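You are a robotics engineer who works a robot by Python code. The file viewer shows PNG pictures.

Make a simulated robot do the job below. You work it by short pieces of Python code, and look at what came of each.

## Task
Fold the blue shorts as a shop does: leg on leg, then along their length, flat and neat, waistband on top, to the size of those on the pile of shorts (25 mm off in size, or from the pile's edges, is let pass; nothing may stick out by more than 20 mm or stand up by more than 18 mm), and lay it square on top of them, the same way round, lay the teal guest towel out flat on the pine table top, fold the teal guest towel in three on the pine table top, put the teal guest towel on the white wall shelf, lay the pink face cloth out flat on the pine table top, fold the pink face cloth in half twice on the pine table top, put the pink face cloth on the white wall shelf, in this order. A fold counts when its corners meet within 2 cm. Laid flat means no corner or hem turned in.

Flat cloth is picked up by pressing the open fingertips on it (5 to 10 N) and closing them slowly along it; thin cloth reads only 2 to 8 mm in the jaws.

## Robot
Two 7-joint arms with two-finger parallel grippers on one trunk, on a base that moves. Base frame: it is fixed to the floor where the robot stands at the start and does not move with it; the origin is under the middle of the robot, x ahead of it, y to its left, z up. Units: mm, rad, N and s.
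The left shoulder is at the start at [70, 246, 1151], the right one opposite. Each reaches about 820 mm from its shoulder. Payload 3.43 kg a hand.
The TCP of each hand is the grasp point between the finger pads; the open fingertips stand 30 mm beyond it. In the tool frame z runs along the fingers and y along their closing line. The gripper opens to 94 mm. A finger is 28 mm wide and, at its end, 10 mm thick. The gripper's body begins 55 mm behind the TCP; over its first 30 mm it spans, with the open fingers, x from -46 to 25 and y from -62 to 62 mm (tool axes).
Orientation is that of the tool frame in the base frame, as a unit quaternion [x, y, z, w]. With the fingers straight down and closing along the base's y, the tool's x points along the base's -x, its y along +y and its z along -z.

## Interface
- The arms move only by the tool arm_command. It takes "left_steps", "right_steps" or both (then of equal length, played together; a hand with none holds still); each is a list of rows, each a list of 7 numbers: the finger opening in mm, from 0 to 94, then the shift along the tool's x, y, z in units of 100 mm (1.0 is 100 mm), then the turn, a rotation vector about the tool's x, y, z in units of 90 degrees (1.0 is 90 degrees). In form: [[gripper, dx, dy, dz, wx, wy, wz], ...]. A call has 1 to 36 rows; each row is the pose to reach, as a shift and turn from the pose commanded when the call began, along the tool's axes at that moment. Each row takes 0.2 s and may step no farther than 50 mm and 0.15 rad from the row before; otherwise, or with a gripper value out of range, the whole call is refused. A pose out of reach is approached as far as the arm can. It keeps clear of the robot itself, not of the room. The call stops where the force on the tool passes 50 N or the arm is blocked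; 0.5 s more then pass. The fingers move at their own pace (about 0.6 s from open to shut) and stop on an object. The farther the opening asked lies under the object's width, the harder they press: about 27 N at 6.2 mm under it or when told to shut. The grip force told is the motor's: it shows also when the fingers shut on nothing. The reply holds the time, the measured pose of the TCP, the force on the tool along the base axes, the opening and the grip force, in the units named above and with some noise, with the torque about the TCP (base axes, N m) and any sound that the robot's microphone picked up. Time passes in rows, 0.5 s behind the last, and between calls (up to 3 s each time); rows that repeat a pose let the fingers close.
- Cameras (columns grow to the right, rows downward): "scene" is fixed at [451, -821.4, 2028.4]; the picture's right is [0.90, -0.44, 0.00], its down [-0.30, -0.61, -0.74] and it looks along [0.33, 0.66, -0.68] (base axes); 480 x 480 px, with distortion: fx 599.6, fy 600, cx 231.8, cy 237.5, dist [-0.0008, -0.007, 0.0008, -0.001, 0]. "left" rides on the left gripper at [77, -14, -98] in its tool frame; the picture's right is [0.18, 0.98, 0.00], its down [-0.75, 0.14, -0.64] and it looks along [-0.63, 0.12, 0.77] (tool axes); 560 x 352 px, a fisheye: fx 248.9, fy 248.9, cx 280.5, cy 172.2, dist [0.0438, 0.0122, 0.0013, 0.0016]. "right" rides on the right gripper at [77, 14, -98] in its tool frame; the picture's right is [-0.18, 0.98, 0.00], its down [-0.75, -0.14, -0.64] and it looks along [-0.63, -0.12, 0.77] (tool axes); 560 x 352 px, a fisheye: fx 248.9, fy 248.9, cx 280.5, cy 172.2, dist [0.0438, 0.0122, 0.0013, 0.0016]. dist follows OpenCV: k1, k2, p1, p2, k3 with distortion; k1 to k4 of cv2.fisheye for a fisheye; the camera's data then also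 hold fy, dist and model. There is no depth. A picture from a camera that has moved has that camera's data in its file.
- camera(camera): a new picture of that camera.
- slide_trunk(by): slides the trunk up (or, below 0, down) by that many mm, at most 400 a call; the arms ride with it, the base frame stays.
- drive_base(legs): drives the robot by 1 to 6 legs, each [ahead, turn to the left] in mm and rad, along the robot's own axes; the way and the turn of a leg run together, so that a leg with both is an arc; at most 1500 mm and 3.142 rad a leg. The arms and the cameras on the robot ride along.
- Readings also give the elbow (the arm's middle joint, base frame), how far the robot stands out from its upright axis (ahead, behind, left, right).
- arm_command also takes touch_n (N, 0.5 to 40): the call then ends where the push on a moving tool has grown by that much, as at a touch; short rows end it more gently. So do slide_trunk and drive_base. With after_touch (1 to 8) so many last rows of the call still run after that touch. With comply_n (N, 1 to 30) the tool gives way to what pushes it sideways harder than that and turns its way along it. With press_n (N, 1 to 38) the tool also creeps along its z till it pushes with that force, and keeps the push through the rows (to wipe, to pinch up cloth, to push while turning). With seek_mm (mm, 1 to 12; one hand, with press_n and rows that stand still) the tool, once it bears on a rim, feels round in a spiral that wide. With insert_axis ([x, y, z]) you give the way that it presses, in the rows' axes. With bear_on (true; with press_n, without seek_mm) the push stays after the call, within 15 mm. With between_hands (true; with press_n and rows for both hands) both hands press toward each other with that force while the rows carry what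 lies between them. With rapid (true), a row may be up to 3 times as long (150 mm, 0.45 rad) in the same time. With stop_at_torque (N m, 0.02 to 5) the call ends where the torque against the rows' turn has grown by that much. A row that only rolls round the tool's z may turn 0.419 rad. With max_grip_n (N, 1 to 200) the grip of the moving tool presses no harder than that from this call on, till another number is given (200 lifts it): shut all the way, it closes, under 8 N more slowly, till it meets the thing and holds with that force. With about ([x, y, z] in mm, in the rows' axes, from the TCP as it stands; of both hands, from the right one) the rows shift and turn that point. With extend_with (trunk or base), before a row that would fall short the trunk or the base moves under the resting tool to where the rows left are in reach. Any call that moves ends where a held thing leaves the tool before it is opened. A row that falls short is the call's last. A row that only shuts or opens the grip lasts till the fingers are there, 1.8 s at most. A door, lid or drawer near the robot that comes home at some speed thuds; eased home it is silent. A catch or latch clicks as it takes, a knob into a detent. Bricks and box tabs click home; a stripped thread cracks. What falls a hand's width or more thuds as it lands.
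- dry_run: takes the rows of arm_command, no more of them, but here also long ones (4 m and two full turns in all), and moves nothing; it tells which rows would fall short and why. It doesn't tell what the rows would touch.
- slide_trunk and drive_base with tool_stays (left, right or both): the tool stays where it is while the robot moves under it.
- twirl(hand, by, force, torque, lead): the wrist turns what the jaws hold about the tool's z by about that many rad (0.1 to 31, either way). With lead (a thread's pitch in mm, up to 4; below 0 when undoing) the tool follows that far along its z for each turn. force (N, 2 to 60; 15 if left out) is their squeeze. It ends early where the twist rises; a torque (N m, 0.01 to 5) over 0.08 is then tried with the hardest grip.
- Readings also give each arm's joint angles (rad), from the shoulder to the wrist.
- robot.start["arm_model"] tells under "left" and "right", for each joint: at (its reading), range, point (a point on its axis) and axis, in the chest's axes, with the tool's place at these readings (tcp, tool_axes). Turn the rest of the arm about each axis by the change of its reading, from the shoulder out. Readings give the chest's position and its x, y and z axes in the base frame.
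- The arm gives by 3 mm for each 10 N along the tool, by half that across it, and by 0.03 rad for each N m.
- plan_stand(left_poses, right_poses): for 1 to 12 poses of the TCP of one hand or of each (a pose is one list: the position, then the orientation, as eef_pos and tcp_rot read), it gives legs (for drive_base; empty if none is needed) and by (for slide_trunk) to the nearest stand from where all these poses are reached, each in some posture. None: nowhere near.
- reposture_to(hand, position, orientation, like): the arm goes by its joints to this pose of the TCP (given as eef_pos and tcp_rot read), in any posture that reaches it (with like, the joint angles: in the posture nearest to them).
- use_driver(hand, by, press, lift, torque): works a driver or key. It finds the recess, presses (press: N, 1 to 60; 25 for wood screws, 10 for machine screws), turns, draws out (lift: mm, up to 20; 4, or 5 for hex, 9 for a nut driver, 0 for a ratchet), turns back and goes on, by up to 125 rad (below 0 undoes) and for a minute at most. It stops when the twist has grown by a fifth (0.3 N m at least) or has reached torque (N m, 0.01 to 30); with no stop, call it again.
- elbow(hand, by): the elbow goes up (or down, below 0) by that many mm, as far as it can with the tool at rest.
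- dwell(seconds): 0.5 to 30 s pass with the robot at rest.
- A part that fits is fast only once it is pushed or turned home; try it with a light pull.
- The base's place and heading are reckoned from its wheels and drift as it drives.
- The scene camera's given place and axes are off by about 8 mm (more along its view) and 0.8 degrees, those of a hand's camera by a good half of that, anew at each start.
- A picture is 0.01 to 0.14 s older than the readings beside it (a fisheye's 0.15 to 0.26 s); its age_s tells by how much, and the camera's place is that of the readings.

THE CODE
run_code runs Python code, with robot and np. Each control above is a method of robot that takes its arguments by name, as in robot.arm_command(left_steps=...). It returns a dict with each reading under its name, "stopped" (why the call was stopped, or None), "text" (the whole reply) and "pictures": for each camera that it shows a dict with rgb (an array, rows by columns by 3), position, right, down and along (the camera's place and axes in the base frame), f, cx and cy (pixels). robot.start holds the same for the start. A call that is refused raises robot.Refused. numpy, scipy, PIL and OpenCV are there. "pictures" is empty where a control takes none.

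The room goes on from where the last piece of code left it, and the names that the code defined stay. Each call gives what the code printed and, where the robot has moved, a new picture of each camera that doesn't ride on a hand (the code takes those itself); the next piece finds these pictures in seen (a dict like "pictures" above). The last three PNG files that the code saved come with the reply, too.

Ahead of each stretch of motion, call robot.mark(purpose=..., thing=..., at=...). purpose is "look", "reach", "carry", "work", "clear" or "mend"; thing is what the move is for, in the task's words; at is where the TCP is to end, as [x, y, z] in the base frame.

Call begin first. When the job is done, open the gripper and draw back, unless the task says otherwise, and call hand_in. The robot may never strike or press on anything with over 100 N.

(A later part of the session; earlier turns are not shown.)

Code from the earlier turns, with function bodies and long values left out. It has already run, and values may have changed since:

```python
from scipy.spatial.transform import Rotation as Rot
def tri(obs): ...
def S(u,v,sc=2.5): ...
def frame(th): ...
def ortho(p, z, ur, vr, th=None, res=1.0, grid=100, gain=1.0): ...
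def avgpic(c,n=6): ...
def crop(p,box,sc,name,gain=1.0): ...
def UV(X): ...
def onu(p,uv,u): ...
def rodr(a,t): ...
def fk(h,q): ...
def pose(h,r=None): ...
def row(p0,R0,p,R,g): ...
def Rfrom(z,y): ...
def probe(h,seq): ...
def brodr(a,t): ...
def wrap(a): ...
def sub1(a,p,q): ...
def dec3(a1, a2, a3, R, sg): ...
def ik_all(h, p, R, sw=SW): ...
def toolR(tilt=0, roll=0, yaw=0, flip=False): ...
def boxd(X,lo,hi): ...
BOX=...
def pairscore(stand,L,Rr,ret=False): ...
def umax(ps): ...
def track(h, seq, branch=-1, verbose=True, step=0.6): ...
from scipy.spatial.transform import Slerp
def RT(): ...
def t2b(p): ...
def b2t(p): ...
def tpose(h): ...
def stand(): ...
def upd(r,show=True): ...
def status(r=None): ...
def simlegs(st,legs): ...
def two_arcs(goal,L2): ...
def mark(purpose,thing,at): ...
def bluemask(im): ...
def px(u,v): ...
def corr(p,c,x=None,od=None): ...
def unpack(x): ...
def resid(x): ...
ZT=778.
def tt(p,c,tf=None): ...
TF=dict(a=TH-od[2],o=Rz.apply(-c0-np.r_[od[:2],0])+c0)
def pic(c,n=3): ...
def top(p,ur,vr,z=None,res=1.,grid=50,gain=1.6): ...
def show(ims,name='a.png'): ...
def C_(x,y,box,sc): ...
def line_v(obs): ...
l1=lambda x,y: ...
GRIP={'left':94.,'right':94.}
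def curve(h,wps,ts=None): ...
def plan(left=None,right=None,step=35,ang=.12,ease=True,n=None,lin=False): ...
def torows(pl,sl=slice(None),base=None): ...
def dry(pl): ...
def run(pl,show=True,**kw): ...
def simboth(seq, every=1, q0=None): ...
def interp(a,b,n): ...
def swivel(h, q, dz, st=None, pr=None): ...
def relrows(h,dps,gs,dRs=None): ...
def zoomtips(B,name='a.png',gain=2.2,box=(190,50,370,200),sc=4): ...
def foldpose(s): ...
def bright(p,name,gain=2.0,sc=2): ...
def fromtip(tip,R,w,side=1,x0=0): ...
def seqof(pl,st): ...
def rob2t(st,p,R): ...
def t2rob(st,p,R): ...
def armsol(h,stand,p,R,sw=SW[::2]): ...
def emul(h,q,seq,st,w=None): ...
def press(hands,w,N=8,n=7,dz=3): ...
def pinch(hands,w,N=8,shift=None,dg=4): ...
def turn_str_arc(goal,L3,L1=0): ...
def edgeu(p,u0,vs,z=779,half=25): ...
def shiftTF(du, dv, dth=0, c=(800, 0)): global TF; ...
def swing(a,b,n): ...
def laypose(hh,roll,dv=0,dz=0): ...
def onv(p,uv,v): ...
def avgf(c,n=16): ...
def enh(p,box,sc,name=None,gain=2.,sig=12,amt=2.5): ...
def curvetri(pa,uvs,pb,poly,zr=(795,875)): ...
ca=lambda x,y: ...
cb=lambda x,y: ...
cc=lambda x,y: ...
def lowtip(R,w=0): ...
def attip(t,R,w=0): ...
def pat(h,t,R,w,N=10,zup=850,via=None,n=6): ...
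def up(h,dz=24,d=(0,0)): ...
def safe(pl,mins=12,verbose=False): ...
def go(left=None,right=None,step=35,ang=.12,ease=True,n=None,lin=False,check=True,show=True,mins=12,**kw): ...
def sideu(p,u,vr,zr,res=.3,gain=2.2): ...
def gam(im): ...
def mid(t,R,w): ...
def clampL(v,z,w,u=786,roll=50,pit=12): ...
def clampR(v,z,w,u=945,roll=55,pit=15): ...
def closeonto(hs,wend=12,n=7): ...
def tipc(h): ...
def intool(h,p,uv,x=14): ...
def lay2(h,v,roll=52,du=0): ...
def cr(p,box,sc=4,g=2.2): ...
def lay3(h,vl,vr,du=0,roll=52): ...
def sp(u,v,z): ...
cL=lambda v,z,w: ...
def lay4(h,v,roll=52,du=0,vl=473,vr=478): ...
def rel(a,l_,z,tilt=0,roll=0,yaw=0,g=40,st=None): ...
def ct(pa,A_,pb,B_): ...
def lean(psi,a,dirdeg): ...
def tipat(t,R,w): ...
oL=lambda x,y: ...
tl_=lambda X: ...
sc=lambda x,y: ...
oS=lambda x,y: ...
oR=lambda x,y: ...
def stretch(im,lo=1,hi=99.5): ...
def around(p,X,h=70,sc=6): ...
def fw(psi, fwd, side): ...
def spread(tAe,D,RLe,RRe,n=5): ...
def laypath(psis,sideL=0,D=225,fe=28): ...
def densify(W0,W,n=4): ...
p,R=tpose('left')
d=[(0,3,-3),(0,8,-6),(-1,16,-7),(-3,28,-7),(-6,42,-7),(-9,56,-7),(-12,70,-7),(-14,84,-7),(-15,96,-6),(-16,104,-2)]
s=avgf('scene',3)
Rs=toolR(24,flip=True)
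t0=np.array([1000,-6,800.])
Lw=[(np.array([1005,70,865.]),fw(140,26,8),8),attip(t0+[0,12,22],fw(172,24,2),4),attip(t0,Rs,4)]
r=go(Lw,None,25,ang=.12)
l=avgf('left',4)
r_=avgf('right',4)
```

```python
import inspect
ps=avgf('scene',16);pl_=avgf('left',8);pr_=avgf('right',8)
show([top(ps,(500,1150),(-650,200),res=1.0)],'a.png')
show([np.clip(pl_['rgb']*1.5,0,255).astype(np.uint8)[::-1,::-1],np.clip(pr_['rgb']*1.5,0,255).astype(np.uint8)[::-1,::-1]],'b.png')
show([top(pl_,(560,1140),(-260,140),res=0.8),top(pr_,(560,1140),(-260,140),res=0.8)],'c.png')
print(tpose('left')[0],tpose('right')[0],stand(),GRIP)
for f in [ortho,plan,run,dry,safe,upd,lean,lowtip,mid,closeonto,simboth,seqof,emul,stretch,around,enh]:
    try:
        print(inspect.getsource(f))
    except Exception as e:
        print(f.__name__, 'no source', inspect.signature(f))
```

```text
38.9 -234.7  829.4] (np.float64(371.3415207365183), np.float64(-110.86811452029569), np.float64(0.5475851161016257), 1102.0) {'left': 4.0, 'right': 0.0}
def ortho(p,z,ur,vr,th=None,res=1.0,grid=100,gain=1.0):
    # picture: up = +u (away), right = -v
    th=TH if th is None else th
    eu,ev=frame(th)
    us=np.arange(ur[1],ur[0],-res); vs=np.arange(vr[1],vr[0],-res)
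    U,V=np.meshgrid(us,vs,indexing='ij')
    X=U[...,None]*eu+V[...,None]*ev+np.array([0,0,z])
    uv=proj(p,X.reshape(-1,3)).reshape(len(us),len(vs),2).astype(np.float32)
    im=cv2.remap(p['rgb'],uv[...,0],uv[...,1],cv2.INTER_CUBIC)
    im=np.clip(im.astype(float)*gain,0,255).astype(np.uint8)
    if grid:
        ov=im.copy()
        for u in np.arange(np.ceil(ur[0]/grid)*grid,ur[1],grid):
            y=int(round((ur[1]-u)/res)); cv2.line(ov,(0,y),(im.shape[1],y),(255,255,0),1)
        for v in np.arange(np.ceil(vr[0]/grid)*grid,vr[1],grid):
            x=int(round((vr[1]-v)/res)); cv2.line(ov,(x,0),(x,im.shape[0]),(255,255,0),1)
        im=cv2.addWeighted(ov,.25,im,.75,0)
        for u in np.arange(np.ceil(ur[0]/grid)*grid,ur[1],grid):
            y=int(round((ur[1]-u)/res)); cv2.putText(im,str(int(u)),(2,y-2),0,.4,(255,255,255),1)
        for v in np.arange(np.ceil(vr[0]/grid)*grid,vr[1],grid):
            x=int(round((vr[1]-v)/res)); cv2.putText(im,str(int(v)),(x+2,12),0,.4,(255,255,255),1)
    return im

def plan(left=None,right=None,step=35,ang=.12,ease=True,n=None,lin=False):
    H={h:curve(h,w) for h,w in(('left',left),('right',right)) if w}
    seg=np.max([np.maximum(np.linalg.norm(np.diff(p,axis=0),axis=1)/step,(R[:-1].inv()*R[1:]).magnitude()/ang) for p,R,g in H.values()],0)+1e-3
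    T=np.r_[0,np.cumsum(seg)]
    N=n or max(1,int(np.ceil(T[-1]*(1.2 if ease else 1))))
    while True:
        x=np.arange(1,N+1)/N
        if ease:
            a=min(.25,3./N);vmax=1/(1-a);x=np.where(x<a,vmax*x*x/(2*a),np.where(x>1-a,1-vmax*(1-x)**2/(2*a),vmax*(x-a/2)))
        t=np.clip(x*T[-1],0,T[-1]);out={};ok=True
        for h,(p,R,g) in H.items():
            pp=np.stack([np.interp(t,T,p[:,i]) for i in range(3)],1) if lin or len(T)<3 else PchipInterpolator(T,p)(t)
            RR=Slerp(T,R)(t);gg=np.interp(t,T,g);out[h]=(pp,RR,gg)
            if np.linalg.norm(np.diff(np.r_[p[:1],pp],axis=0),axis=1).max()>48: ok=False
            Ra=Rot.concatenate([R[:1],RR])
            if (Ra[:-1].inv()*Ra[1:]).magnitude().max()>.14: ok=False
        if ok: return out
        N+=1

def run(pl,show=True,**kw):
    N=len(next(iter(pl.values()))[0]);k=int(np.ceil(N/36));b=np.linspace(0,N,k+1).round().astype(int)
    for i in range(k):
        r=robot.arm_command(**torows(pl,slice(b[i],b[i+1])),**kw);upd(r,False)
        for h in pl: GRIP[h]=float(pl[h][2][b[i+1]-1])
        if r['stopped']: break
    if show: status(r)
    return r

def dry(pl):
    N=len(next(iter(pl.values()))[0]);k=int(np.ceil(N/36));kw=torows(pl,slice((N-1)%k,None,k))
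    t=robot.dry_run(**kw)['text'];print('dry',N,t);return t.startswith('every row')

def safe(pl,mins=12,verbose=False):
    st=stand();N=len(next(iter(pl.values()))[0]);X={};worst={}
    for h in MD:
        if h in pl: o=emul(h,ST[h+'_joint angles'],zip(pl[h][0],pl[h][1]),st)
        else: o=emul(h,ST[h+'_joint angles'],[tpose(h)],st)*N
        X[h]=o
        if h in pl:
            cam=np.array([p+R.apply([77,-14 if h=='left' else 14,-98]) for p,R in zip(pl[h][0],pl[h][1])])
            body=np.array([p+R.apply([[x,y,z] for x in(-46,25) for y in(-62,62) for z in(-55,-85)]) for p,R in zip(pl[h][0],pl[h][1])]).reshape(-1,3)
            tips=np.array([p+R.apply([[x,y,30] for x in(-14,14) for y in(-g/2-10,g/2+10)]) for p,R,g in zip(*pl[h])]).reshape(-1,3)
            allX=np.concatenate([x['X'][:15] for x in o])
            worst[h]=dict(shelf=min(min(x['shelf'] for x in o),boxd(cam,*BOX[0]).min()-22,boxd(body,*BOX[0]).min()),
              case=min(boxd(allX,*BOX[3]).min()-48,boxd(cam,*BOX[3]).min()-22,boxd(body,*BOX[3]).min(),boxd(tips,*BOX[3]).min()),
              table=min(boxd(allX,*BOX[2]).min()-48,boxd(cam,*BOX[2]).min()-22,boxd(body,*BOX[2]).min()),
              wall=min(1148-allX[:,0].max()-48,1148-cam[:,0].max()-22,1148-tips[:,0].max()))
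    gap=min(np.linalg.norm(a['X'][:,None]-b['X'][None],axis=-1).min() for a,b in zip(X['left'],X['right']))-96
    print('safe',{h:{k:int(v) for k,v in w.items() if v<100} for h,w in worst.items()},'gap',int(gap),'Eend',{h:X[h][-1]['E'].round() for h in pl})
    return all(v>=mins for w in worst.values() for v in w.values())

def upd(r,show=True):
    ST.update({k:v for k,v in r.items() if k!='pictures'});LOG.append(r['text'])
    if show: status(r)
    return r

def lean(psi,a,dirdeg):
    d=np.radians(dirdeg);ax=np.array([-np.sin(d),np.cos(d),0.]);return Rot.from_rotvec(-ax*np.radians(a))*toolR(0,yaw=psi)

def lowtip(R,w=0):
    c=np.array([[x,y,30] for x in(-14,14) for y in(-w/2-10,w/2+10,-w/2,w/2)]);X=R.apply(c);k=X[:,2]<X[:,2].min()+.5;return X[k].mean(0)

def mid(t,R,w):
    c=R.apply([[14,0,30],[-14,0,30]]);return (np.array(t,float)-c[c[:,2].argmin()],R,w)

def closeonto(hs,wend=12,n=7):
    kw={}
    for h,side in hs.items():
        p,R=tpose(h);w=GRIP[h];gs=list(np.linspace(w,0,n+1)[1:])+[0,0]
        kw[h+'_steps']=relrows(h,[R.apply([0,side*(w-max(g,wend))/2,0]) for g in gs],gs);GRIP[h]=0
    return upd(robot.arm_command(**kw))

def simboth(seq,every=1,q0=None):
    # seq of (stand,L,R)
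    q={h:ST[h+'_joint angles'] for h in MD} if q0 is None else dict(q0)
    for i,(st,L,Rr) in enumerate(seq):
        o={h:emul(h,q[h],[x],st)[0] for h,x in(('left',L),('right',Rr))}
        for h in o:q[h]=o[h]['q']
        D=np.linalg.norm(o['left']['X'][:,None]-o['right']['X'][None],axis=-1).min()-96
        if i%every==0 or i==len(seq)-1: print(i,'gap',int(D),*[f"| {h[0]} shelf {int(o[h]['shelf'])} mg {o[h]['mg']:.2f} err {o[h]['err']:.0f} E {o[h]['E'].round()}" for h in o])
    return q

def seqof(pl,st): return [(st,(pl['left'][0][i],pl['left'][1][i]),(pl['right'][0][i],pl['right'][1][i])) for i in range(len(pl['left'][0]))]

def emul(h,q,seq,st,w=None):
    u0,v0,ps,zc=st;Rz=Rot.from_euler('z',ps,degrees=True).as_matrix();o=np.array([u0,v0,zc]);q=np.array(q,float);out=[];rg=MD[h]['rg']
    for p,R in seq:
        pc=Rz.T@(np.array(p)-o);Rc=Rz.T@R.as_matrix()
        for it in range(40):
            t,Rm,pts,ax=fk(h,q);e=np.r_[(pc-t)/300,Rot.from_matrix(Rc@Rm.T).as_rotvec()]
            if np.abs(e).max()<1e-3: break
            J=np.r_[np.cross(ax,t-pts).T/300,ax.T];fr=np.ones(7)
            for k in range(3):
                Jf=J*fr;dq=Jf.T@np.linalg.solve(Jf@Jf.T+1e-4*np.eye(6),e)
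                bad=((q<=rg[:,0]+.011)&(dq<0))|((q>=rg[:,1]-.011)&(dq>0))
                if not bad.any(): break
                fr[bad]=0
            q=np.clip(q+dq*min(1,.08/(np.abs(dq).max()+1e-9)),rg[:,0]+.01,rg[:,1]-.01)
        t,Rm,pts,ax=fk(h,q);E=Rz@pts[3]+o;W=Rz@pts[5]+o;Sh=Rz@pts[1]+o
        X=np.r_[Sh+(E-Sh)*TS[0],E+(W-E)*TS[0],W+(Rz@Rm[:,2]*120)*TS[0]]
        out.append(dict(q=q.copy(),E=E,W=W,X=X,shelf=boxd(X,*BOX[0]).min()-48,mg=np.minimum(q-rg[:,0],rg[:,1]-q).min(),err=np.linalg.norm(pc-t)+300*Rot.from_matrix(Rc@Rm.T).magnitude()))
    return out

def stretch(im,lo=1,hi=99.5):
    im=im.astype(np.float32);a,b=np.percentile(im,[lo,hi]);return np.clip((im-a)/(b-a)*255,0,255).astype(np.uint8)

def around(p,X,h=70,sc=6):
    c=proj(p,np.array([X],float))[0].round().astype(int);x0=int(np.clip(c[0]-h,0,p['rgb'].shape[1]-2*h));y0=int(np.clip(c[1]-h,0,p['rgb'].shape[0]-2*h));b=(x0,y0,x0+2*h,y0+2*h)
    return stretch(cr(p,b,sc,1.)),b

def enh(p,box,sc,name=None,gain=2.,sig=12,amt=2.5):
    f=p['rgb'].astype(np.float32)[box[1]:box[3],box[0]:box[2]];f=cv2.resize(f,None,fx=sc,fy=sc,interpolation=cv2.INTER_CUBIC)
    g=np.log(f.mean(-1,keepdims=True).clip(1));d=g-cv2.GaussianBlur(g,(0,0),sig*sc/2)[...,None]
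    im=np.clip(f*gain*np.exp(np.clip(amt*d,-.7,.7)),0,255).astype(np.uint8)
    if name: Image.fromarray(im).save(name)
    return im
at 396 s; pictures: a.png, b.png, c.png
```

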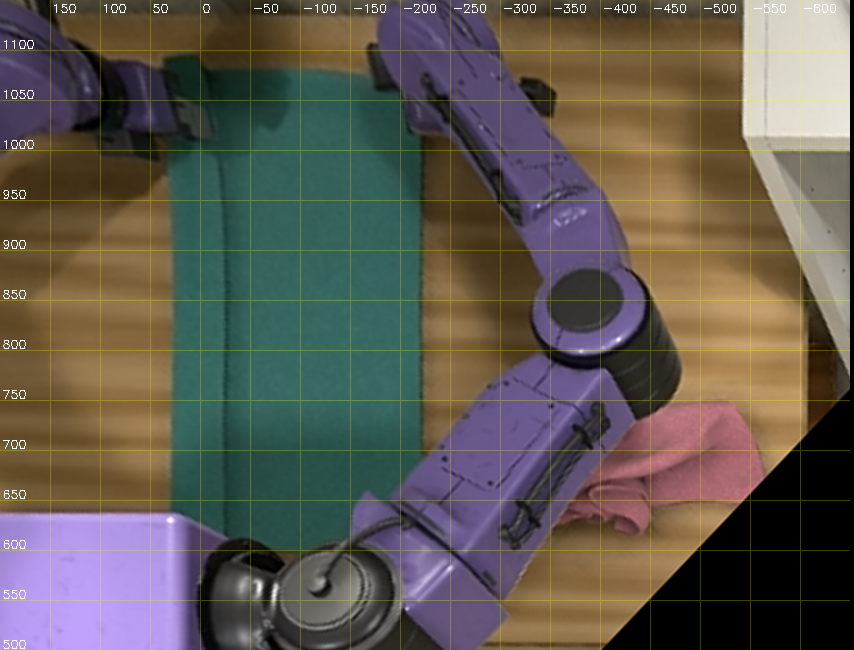

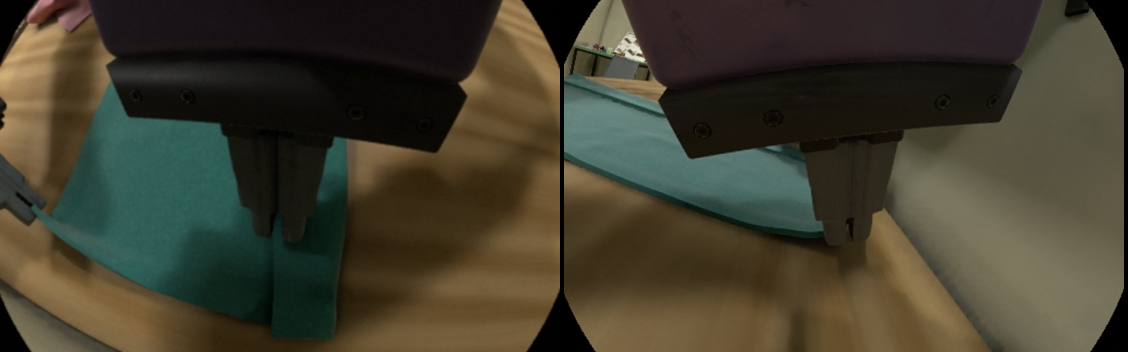

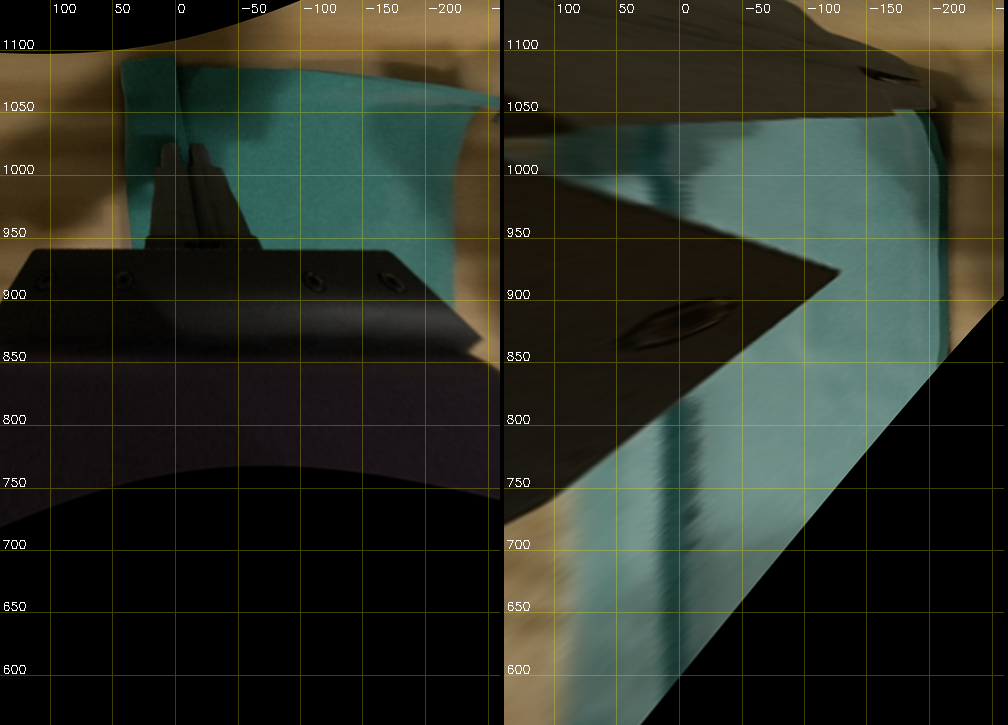

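```python
pL,RL=tpose('left');w=GRIP['left']
mark('mend','teal guest towel',attip((1000,90,786),RL,w)[0])
go(left=[attip((1000,-33,797),RL,w),attip((1000,-36,789),RL,w)],step=14,show=False)
r=robot.arm_command(left_steps=relrows('left',[(0,0,-3*i) for i in range(1,6)],[w]*5),touch_n=3);upd(r)
p,R=tpose('left');print(p+lowtip(R,w),r['stopped'])
pl_=avgf('left',6);pr_=avgf('right',6)
show([np.clip(pl_['rgb']*1.8,0,255).astype(np.uint8)[::-1,::-1],np.clip(pr_['rgb']*1.8,0,255).astype(np.uint8)[::-1,::-1]],'b.png')
show([around(pl_,p+lowtip(R,w),60,6)[0][::-1,::-1]],'a.png')
```

```text
safe {'left': {'shelf': 61, 'table': 78, 'wall': 94}} gap 142 Eend {'left': array([ 704.,  218., 1015.])}
dry 4 every row is in reach
STOPPED: stopped in row 5 (left hand): the force on the tool changed by as much as was asked; the commanded pose now lies on the row's line, as far along as the tool got
extra {"left joints allow a turn about the tool's z of": [1.222, -4.887], 'stopped in row 5 (left hand)': "the force on the tool changed by as much as was asked; the commanded pose now lies on the row's line, as far along as the tool got"}
L [1000.4  -36.5  815.6] z [0.41, 0.0, -0.91] y [0.0, -1.0, -0.0] F [-1.  -0.2  1. ] w 3.6 g 0.1 elb [ 701.  214. 1012.] q [ 1.2  0.4  1.7  1.3 -1.8 -1.5 -1.7]
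R [1038.8 -234.8  829.3] z [0.4, 0.53, -0.75] y [-0.89, 0.0, -0.46] F [-0.3 -1.2 -0.2] w 2.4 g 27.0 elb [ 684. -508. 1042.] q [ 1.3  0.7  1.6  1.3 -1.2 -0.8 -1. ]
stand [ 371.3 -110.9    0.5 1101.3] t 398.6
[999.8 -36.5 782.5] stopped in row 5 (left hand): the force on the tool changed by as much as was asked; the commanded pose now lies on the row's line, as far along as the tool got
at 399 s; pictures: scene, b.png, a.png
```

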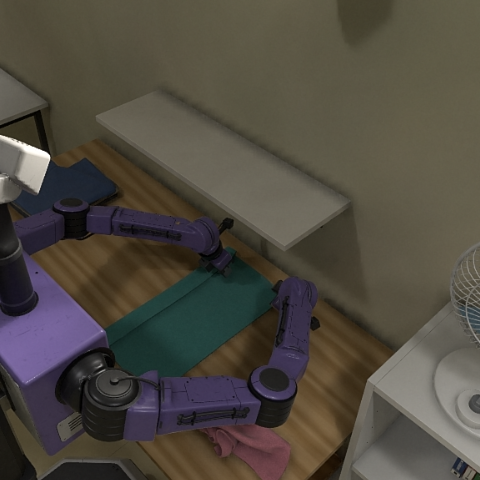

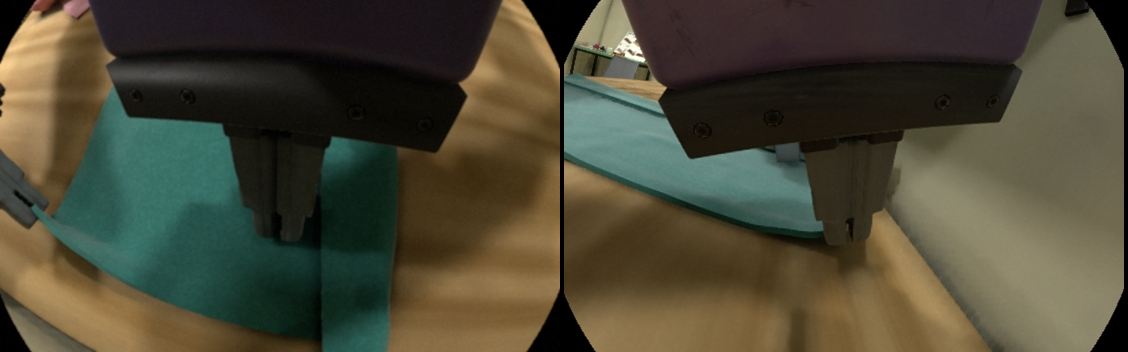

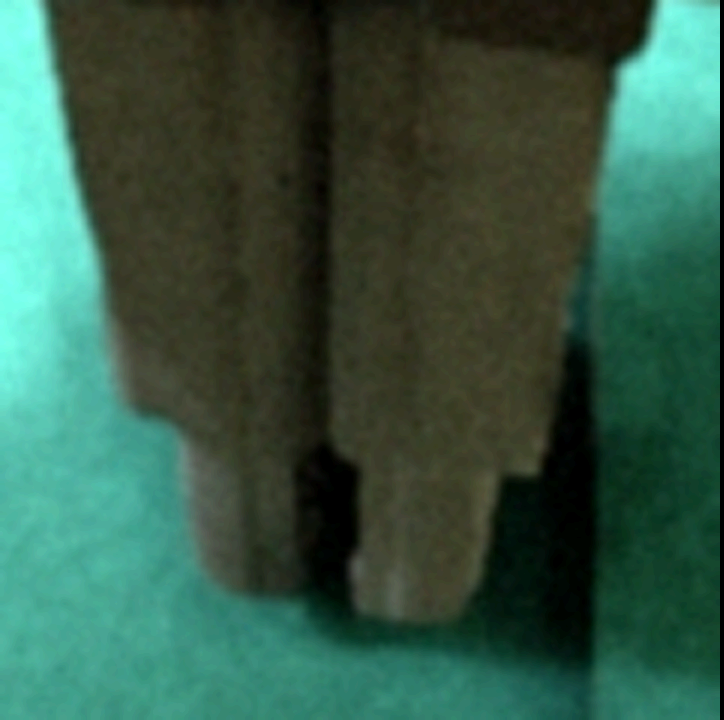

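```python
go(left=[attip((1000,-30,784.3),RL,w),attip((1000,20,784.3),RL,w),attip((1000,58,784.3),RL,w)],step=12,check=False)
def look(ur=(560,1140),vr=(-300,180),n=6,hands=('left','right')):
    global ps,pl_,pr_
    ps=avgf('scene',10);pl_=avgf('left',n);pr_=avgf('right',n)
    show([top(ps,ur,vr,res=.8)],'a.png')
    show([np.clip(pl_['rgb']*1.8,0,255).astype(np.uint8)[::-1,::-1],np.clip(pr_['rgb']*1.8,0,255).astype(np.uint8)[::-1,::-1]],'b.png')
look()
```

```text
extra {"left joints allow a turn about the tool's z of": [1.047, -4.887]}
L [1001.3   57.9  817. ] z [0.41, -0.0, -0.91] y [0.0, -1.0, 0.0] F [-1.1 -0.8 -0.5] w 4.1 g 0.1 elb [ 673.  281. 1016.] q [ 1.2  0.6  1.8  1.5 -1.8 -1.5 -1.8]
R [1039.  -234.9  829.4] z [0.4, 0.53, -0.75] y [-0.89, 0.0, -0.46] F [-0.5 -1.2 -0.3] w 2.4 g 26.9 elb [ 684. -508. 1043.] q [ 1.3  0.7  1.6  1.3 -1.2 -0.8 -1. ]
stand [ 371.3 -110.9    0.5 1102.4] t 401.3
at 402 s; pictures: scene, a.png, b.png
```

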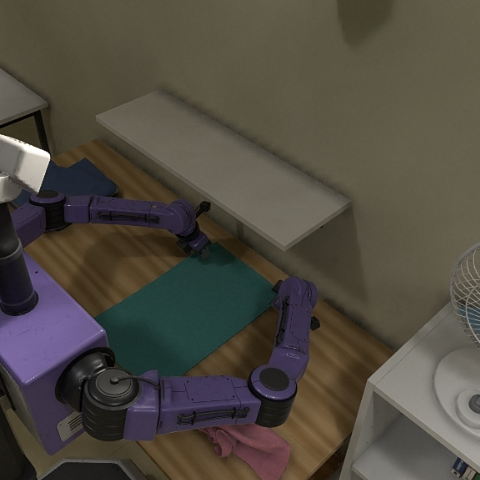

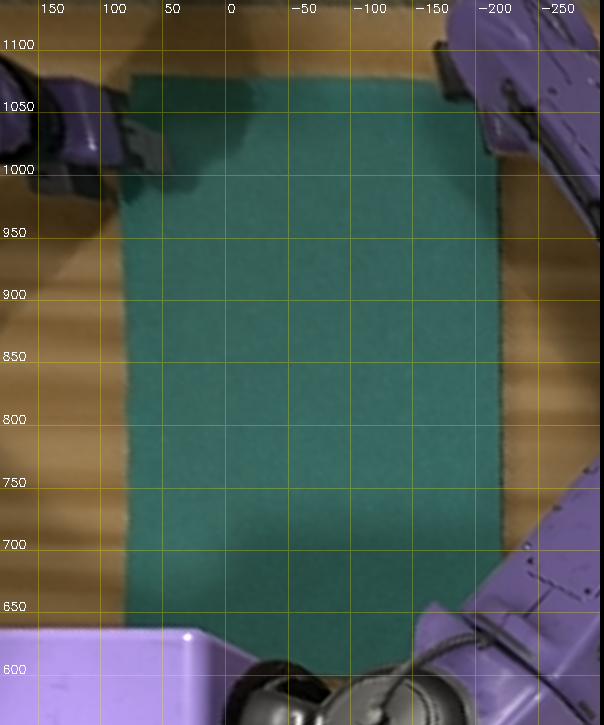

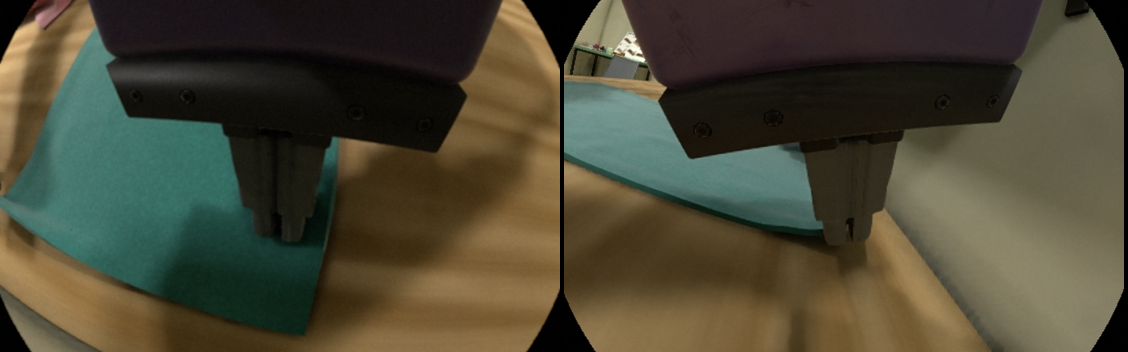

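```python
pR,RR=tpose('right');pL,RL=tpose('left')
mark('clear','teal guest towel',pR+[-10,-50,55])
Rm=fw(90,18,30)
go(left=[(pL+[0,2,10],RL,4),(pL+[-5,10,25],RL,12),(pL+[-25,25,45],toolR(18,yaw=12,flip=True),24),(pL+[-60,35,60],toolR(12,yaw=30,flip=True),36)],
   right=[(pR+[0,-1,-3],RR,0),(pR+[0,-4,-3],RR,22),(pR+[-4,-32,12],RR,26),(pR+[-30,-50,55],Rm,36)],step=14)
look(ur=(540,1140))
```

```text
safe {'left': {'shelf': 8, 'table': 76, 'wall': 94}, 'right': {'shelf': 47, 'table': 52, 'wall': 75}} gap 236 Eend {'left': array([ 668.,  309., 1056.]), 'right': array([ 666., -542., 1076.])}
Traceback (most recent call last):
  File "code160", line 4, in <module>
    go(left=[(pL+[0,2,10],RL,4),(pL+[-5,10,25],RL,12),(pL+[-25,25,45],toolR(18,yaw=12,flip=True),24),(pL+[-60,35,60],toolR(12,yaw=30,flip=True),36)],
    ~~^^^^^^^^^^^^^^^^^^^^^^^^^^^^^^^^^^^^^^^^^^^^^^^^^^^^^^^^^^^^^^^^^^^^^^^^^^^^^^^^^^^^^^^^^^^^^^^^^^^^^^^^^^^^^^^^^^^^^^^^^^^^^^^^^^^^^^^^^^^^^^^
  File "code66", line 23, in go
    if not safe(pl,mins): raise RuntimeError('too near')
                          ^^^^^^^^^^^^^^^^^^^^^^^^^^^^^^
RuntimeError: too near
at 402 s; pictures: none, as the robot has not moved
```

```python
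go(left=[(pL+[0,2,8],RL,4),(pL+[-5,10,20],RL,12),(pL+[-25,25,30],toolR(22,yaw=10,flip=True),24),(pL+[-70,35,36],toolR(18,yaw=25,flip=True),36)],
   right=[(pR+[0,-1,-3],RR,0),(pR+[0,-4,-3],RR,22),(pR+[-4,-32,12],RR,26),(pR+[-35,-50,45],Rm,36)],step=14)
look(ur=(540,1140))
```

```text
safe {'left': {'shelf': 44, 'table': 76, 'wall': 94}, 'right': {'shelf': 56, 'table': 52, 'wall': 74}} gap 236 Eend {'left': array([ 656.,  320., 1041.]), 'right': array([ 663., -545., 1072.])}
dry 9 every row is in reach
extra {"left joints allow a turn about the tool's z of": [1.745, -4.189], "right joints allow a turn about the tool's z of": [5.061, -2.094]}
L [931.4  93.9 853.3] z [0.28, 0.13, -0.95] y [0.42, -0.91, 0.0] F [-0.4 -0.6 -0.6] w 35.6 g 0.0 elb [ 654.  319. 1045.] q [ 1.3  0.8  1.7  1.7 -1.5 -1.8 -1.2]
R [1003.8 -285.4  874.1] z [0.27, 0.5, -0.82] y [-0.95, 0.0, -0.31] F [-0.2 -0.9 -0.6] w 36.3 g 0.1 elb [ 663. -545. 1075.] q [ 1.5  0.8  1.5  1.4 -1.  -1.1 -0.9]
stand [ 371.3 -110.9    0.5 1101.8] t 403.8
at 404 s; pictures: scene, a.png, b.png
```

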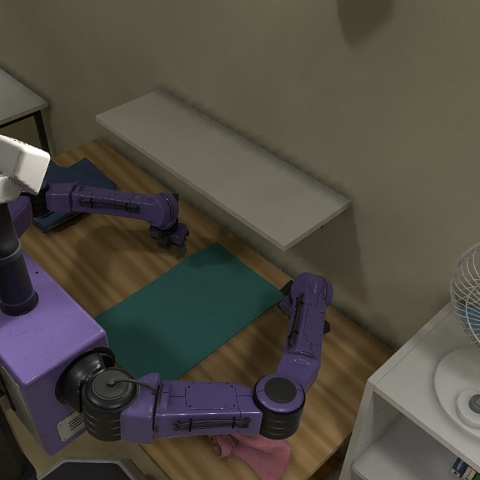

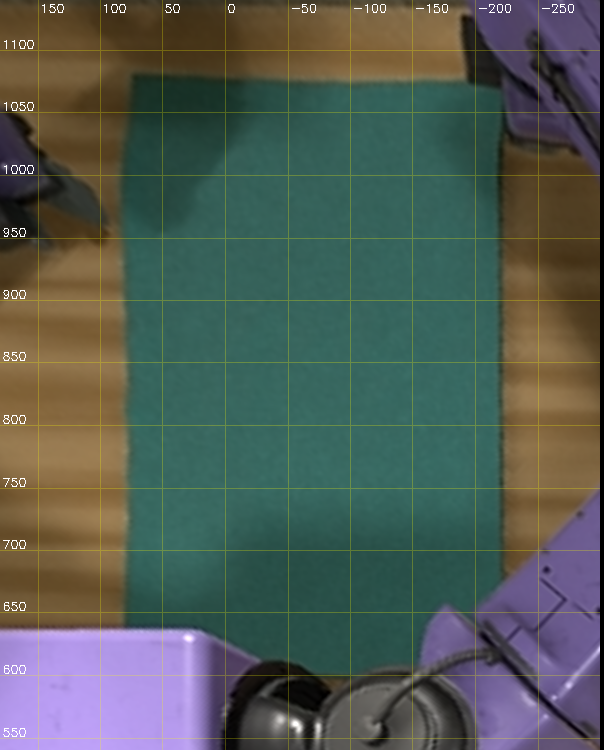

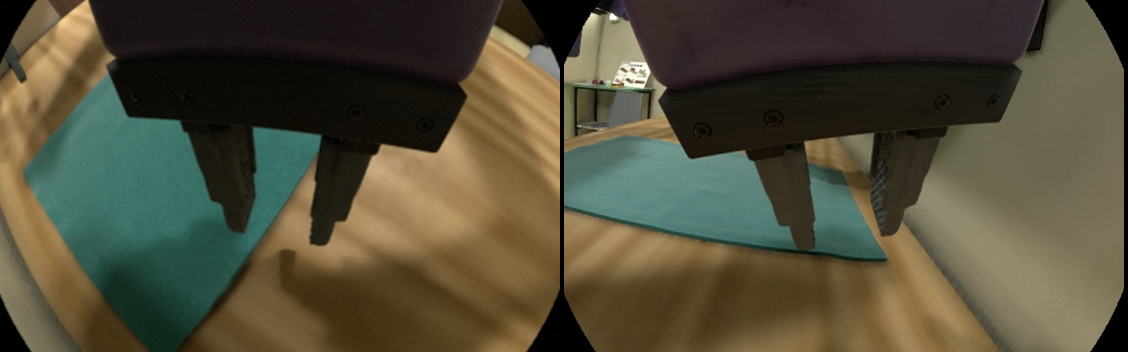

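```python
show([top(pl_,(560,1140),(-280,140),z=782,res=0.8),top(pr_,(560,1140),(-280,140),z=782,res=0.8),top(ps,(560,1140),(-280,140),z=782,res=0.8)],'c.png')
print(ZT)
print(BOX,TF)
```

```text
778.0
[(array([ 926, -320, 1116]), array([1200,  405, 1136])), (array([ 1148, -2000,     0]), array([1300, 2000, 3000])), (array([ 500, -605,    0]), array([1150.,  815.,  775.])), (array([  845, -1400,     0]), array([1200, -615, 1030]))] {'a': np.float64(0.2724428367891112), 'o': array([-11.7,  12.8,   0. ])}
at 404 s; pictures: c.png
```

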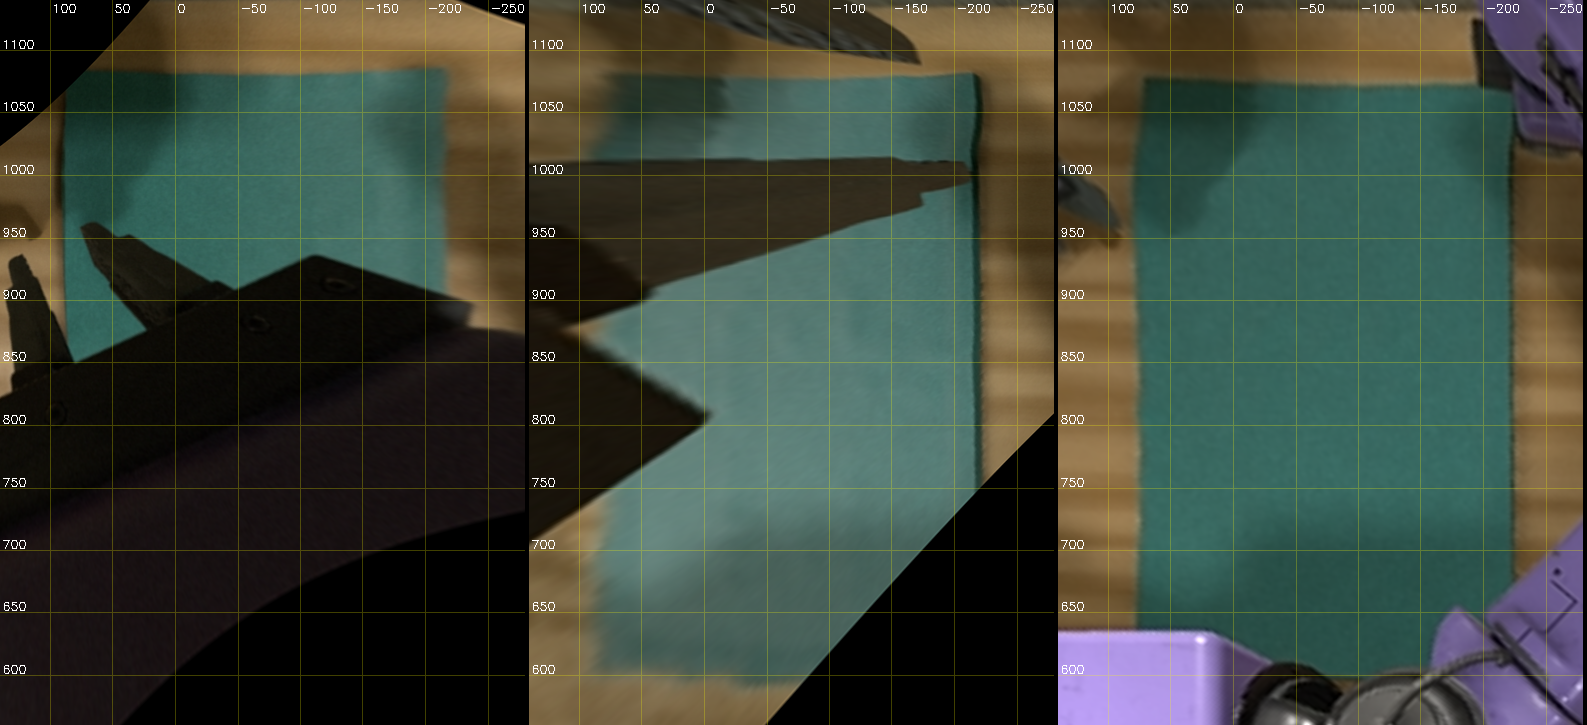

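```python
def simpath(wl,wr,st,q0=None,start=None,every=4,step=25):
    # straight interpolation between waypoints (p,R,..), from start (pair) or the present poses
    a=start or (tpose('left'),tpose('right'));seq=[]
    for L,Rr in zip(wl,wr):
        n=int(max(np.linalg.norm(L[0]-a[0][0])/step,np.linalg.norm(Rr[0]-a[1][0])/step,(a[0][1].inv()*L[1]).magnitude()/.12,(a[1][1].inv()*Rr[1]).magnitude()/.12))+1
        for x in np.arange(1,n+1)/n:
            seq.append((st,)+tuple((b[0]*x+c[0]*(1-x),Slerp([0,1],Rot.concatenate([c[1],b[1]]))(x)) for b,c in((L,a[0]),(Rr,a[1]))))
        a=(L,Rr)
    return simboth(seq,every,q0),a
s0=stand()
for u0,sl in((320,12),):
    s1=(u0,s0[1]-.5,s0[2],s0[3]);d=np.array([u0-s0[0],-.5,0])
    a=tuple((tpose(h)[0]+d,tpose(h)[1]) for h in('left','right'))
    RLv=lambda f:fw(-90,f,-sl);RRv=lambda f:fw(90,f,sl)
    P=[(626,830,0),(626,782,0),(645,782,0),(690,845,0),(755,868,-10),(825,840,-20),(862,792,-25),(880,850,-15)]
    q,a=simpath([tipat((u,67,z),RLv(f),0) for u,z,f in P],[tipat((u,-199,z),RRv(f),0) for u,z,f in P],s1,start=a)
    print({h:q[h].round(1) for h in q})
    s2=(415,s0[1]+.4,s0[2],s0[3]);d=np.array([415-u0,.9,0]);a=tuple((x[0]+d,x[1]) for x in a)
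    P=[(1000,822,0),(1053,812,0),(1053,782,0),(1034,782,0),(990,840,5),(925,868,12),(850,845,20),(813,796,25),(800,850,15)]
    q,a=simpath([tipat((u,67,z),RLv(f),0) for u,z,f in P],[tipat((u,-199,z),RRv(f),0) for u,z,f in P],s2,q0=q,start=a,every=2)
    print({h:q[h].round(1) for h in q})
```

```text
0 gap 305 | l shelf 88 mg 0.72 err 0 E [ 600.  327. 1047.] | r shelf 60 mg 0.99 err 0 E [ 604. -555. 1080.]
4 gap 274 | l shelf 130 mg 0.50 err 0 E [ 574.  354. 1055.] | r shelf 98 mg 0.62 err 0 E [ 580. -579. 1095.]
8 gap 244 | l shelf 182 mg 0.27 err 0 E [ 539.  381. 1062.] | r shelf 167 mg 0.33 err 0 E [ 570. -587. 1105.]
12 gap 217 | l shelf 243 mg 0.04 err 0 E [ 490.  406. 1070.] | r shelf 241 mg 0.09 err 0 E [ 582. -577. 1113.]
16 gap 211 | l shelf 257 mg 0.09 err 0 E [ 496.  404. 1072.] | r shelf 257 mg 0.15 err 0 E [ 597. -563. 1092.]
20 gap 211 | l shelf 194 mg 0.19 err 0 E [ 514.  397. 1091.] | r shelf 194 mg 0.25 err 0 E [ 598. -562. 1123.]
24 gap 211 | l shelf 68 mg 0.70 err 0 E [ 584.  351. 1097.] | r shelf 68 mg 0.74 err 0 E [ 633. -519. 1124.]
28 gap 211 | l shelf 44 mg 0.93 err 0 E [ 635.  287. 1078.] | r shelf 44 mg 0.86 err 0 E [ 666. -456. 1095.]
32 gap 211 | l shelf 32 mg 0.92 err 0 E [ 647.  266. 1081.] | r shelf 28 mg 0.78 err 0 E [ 672. -436. 1096.]
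33 gap 211 | l shelf 10 mg 0.95 err 0 E [ 643.  274. 1090.] | r shelf 10 mg 0.81 err 0 E [ 670. -444. 1107.]
{'left': array([ 1.5,  0.6,  1.5,  1.2, -0.6, -1.9, -0.3]), 'right': array([ 1.6,  0.4,  1.4,  1.1, -0.6, -1.8, -0.3])}
0 gap 211 | l shelf 4 mg 1.02 err 0 E [ 733.  283. 1086.] | r shelf -2 mg 0.85 err 0 E [ 762. -452. 1106.]
2 gap 211 | l shelf 20 mg 1.03 err 0 E [ 723.  298. 1076.] | r shelf 10 mg 0.90 err 0 E [ 756. -467. 1101.]
4 gap 211 | l shelf 24 mg 0.96 err 0 E [ 740.  268. 1070.] | r shelf 16 mg 0.79 err 0 E [ 766. -437. 1090.]
6 gap 211 | l shelf 35 mg 0.88 err 0 E [ 749.  247. 1061.] | r shelf 25 mg 0.72 err 0 E [ 771. -415. 1077.]
8 gap 211 | l shelf 49 mg 0.95 err 0 E [ 740.  264. 1056.] | r shelf 38 mg 0.78 err 0 E [ 767. -433. 1075.]
10 gap 211 | l shelf 23 mg 1.03 err 0 E [ 719.  304. 1075.] | r shelf 11 mg 0.92 err 0 E [ 754. -472. 1102.]
12 gap 211 | l shelf 5 mg 0.83 err 0 E [ 693.  337. 1089.] | r shelf 0 mg 0.87 err 0 E [ 737. -504. 1123.]
14 gap 211 | l shelf 11 mg 0.56 err 0 E [ 661.  366. 1096.] | r shelf 11 mg 0.60 err 0 E [ 716. -532. 1136.]
16 gap 211 | l shelf 63 mg 0.35 err 0 E [ 634.  385. 1092.] | r shelf 63 mg 0.40 err 0 E [ 703. -548. 1134.]
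18 gap 211 | l shelf 116 mg 0.17 err 0 E [ 606.  399. 1087.] | r shelf 116 mg 0.22 err 0 E [ 693. -560. 1129.]
20 gap 211 | l shelf 165 mg 0.08 err 1 E [ 590.  406. 1076.] | r shelf 165 mg 0.14 err 1 E [ 693. -562. 1111.]
22 gap 211 | l shelf 173 mg 0.04 err 0 E [ 583.  408. 1078.] | r shelf 172 mg 0.10 err 0 E [ 691. -563. 1112.]
24 gap 211 | l shelf 142 mg 0.05 err 0 E [ 587.  408. 1091.] | r shelf 142 mg 0.11 err 0 E [ 686. -566. 1135.]
{'left': array([ 1.5,  1.3,  1.5,  2.5, -1.5, -1.4,  0. ]), 'right': array([ 1.8,  0.9,  1.2,  2.4, -1.5, -1.3,  0.3])}
at 404 s; pictures: none, as the robot has not moved
```

```python
for u0,sl in((315,32),):
    s1=(u0,s0[1]-.5,s0[2],s0[3]);d=np.array([u0-s0[0],-.5,0])
    a=tuple((tpose(h)[0]+d,tpose(h)[1]) for h in('left','right'))
    RLv=lambda f:fw(-90,f,-sl);RRv=lambda f:fw(90,f,sl)
    P=[(626,820,0),(626,782,0),(645,782,0),(690,845,0),(755,865,-10),(825,835,-20),(862,792,-25),(880,830,-10)]
    q,a=simpath([mid((u,65,z),RLv(f),0) for u,z,f in P],[mid((u,-197,z),RRv(f),0) for u,z,f in P],s1,start=a,every=3)
    print({h:q[h].round(1) for h in q})
    s2=(405,s0[1]+.4,s0[2],s0[3]);d=np.array([405-u0,.9,0]);a=tuple((x[0]+d,x[1]) for x in a)
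    P=[(1000,822,0),(1053,812,0),(1053,782,0),(1034,782,0),(990,835,5),(925,860,12),(850,840,20),(813,796,22),(800,850,10)]
    q,a=simpath([mid((u,65,z),RLv(f),0) for u,z,f in P],[mid((u,-197,z),RRv(f),0) for u,z,f in P],s2,q0=q,start=a,every=2)
    print({h:q[h].round(1) for h in q})
```

```text
0 gap 308 | l shelf 90 mg 0.73 err 0 E [ 594.  328. 1046.] | r shelf 65 mg 1.00 err 0 E [ 598. -556. 1077.]
3 gap 292 | l shelf 115 mg 0.58 err 0 E [ 569.  353. 1049.] | r shelf 96 mg 0.72 err 0 E [ 573. -580. 1083.]
6 gap 277 | l shelf 150 mg 0.42 err 0 E [ 536.  378. 1053.] | r shelf 141 mg 0.49 err 0 E [ 551. -597. 1086.]
9 gap 265 | l shelf 194 mg 0.26 err 0 E [ 492.  402. 1060.] | r shelf 194 mg 0.27 err 0 E [ 534. -607. 1086.]
12 gap 252 | l shelf 248 mg 0.09 err 0 E [ 438.  420. 1077.] | r shelf 250 mg 0.08 err 0 E [ 524. -613. 1083.]
15 gap 248 | l shelf 282 mg 0.08 err 0 E [ 427.  422. 1074.] | r shelf 283 mg 0.08 err 0 E [ 528. -609. 1067.]
18 gap 248 | l shelf 232 mg 0.18 err 0 E [ 449.  417. 1070.] | r shelf 232 mg 0.17 err 0 E [ 540. -604. 1081.]
21 gap 248 | l shelf 166 mg 0.35 err 0 E [ 485.  406. 1066.] | r shelf 167 mg 0.34 err 0 E [ 560. -591. 1095.]
24 gap 248 | l shelf 83 mg 0.72 err 0 E [ 546.  372. 1055.] | r shelf 83 mg 0.71 err 0 E [ 600. -556. 1094.]
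27 gap 248 | l shelf 56 mg 0.81 err 0 E [ 595.  326. 1043.] | r shelf 56 mg 1.06 err 0 E [ 634. -509. 1079.]
30 gap 248 | l shelf 94 mg 0.84 err 0 E [ 629.  270. 1027.] | r shelf 89 mg 0.85 err 0 E [ 657. -454. 1052.]
33 gap 248 | l shelf 47 mg 0.78 err 0 E [ 609.  308. 1041.] | r shelf 47 mg 1.00 err 0 E [ 643. -493. 1078.]
{'left': array([ 1.3,  0.7,  1.8,  1.3, -0.7, -1.7, -0.6]), 'right': array([ 1.5,  0.6,  1.5,  1.3, -0.6, -1.4, -0.6])}
0 gap 248 | l shelf 45 mg 0.76 err 0 E [ 697.  310. 1038.] | r shelf 40 mg 1.00 err 0 E [ 732. -493. 1076.]
2 gap 248 | l shelf 49 mg 0.73 err 0 E [ 707.  295. 1033.] | r shelf 45 mg 0.95 err 0 E [ 739. -480. 1070.]
4 gap 248 | l shelf 52 mg 0.72 err 0 E [ 729.  255. 1034.] | r shelf 47 mg 0.81 err 0 E [ 753. -441. 1062.]
6 gap 248 | l shelf 74 mg 0.72 err 0 E [ 729.  247. 1022.] | r shelf 69 mg 0.78 err 0 E [ 752. -434. 1047.]
8 gap 248 | l shelf 65 mg 0.73 err 0 E [ 704.  295. 1025.] | r shelf 60 mg 0.95 err 0 E [ 737. -480. 1061.]
10 gap 248 | l shelf 38 mg 0.73 err 0 E [ 679.  331. 1038.] | r shelf 32 mg 1.05 err 0 E [ 720. -516. 1082.]
12 gap 247 | l shelf 26 mg 0.72 err 0 E [ 642.  366. 1046.] | r shelf 26 mg 0.75 err 0 E [ 694. -550. 1095.]
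14 gap 248 | l shelf 50 mg 0.53 err 0 E [ 606.  390. 1053.] | r shelf 50 mg 0.52 err 0 E [ 670. -574. 1099.]
16 gap 248 | l shelf 97 mg 0.34 err 0 E [ 573.  406. 1059.] | r shelf 97 mg 0.33 err 0 E [ 650. -590. 1095.]
18 gap 248 | l shelf 142 mg 0.22 err 0 E [ 547.  415. 1064.] | r shelf 143 mg 0.21 err 0 E [ 636. -600. 1086.]
20 gap 248 | l shelf 184 mg 0.16 err 0 E [ 533.  419. 1064.] | r shelf 184 mg 0.16 err 0 E [ 627. -603. 1071.]
22 gap 248 | l shelf 145 mg 0.16 err 0 E [ 538.  418. 1071.] | r shelf 145 mg 0.16 err 0 E [ 629. -604. 1092.]
23 gap 248 | l shelf 128 mg 0.18 err 0 E [ 542.  418. 1074.] | r shelf 128 mg 0.17 err 0 E [ 631. -603. 1100.]
{'left': array([ 1.1,  1.4,  1.8,  2.3, -1.2, -1.1, -0.5]), 'right': array([ 1.6,  1.1,  1.3,  2.3, -1.4, -1. , -0.1])}
at 404 s; pictures: none, as the robot has not moved
```

```python
sl=32;RLv=lambda f:fw(-90,f,-sl);RRv=lambda f:fw(90,f,sl)
L=mid((626,65,812),RLv(0),46);Rr=mid((626,-197,812),RRv(0),46)
mark('reach','teal guest towel',L[0])
upd(robot.drive_base(legs=[[-70,0]]),False)
go(left=[L],right=[Rr],step=35)
ps=avgf('scene',10);pl_=avgf('left',8);pr_=avgf('right',8)
show([top(pl_,(560,760),(-40,140),z=782,res=0.35,grid=20),top(pr_,(560,760),(-280,-100),z=782,res=0.35,grid=20)],'c.png')
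show([top(ps,(540,1140),(-300,180),z=782,res=.8)],'a.png')
show([np.clip(pl_['rgb']*1.8,0,255).astype(np.uint8)[::-1,::-1],np.clip(pr_['rgb']*1.8,0,255).astype(np.uint8)[::-1,::-1]],'b.png')
```

```text
safe {'left': {'shelf': 94, 'table': 90}, 'right': {'shelf': 66, 'table': 90}} gap 248 Eend {'left': array([ 412.,  418., 1080.]), 'right': array([ 519., -611., 1079.])}
dry 15 every row is in reach
extra {"left joints allow a turn about the tool's z of": [2.443, -3.491], "right joints allow a turn about the tool's z of": [3.142, -2.793]}
L [626.4  69.1 844.5] z [0.0, -0.53, -0.85] y [1.0, 0.0, 0.0] F [-0.6  1.   0. ] w 44.5 g 0.1 elb [ 415.  420. 1080.] q [ 1.1  1.5  1.7  2.4 -1.2 -1.1 -0.5]
R [ 626.4 -201.4  844.4] z [0.0, 0.53, -0.85] y [-1.0, 0.0, -0.0] F [ 0.5 -0.9  0. ] w 46.3 g 0.0 elb [ 517. -611. 1082.] q [ 1.5  1.2  1.3  2.4 -1.4 -1.  -0.1]
stand [ 300.1 -115.6    0.6 1102.4] t 409.2
at 409 s; pictures: scene, c.png, a.png, b.png
```

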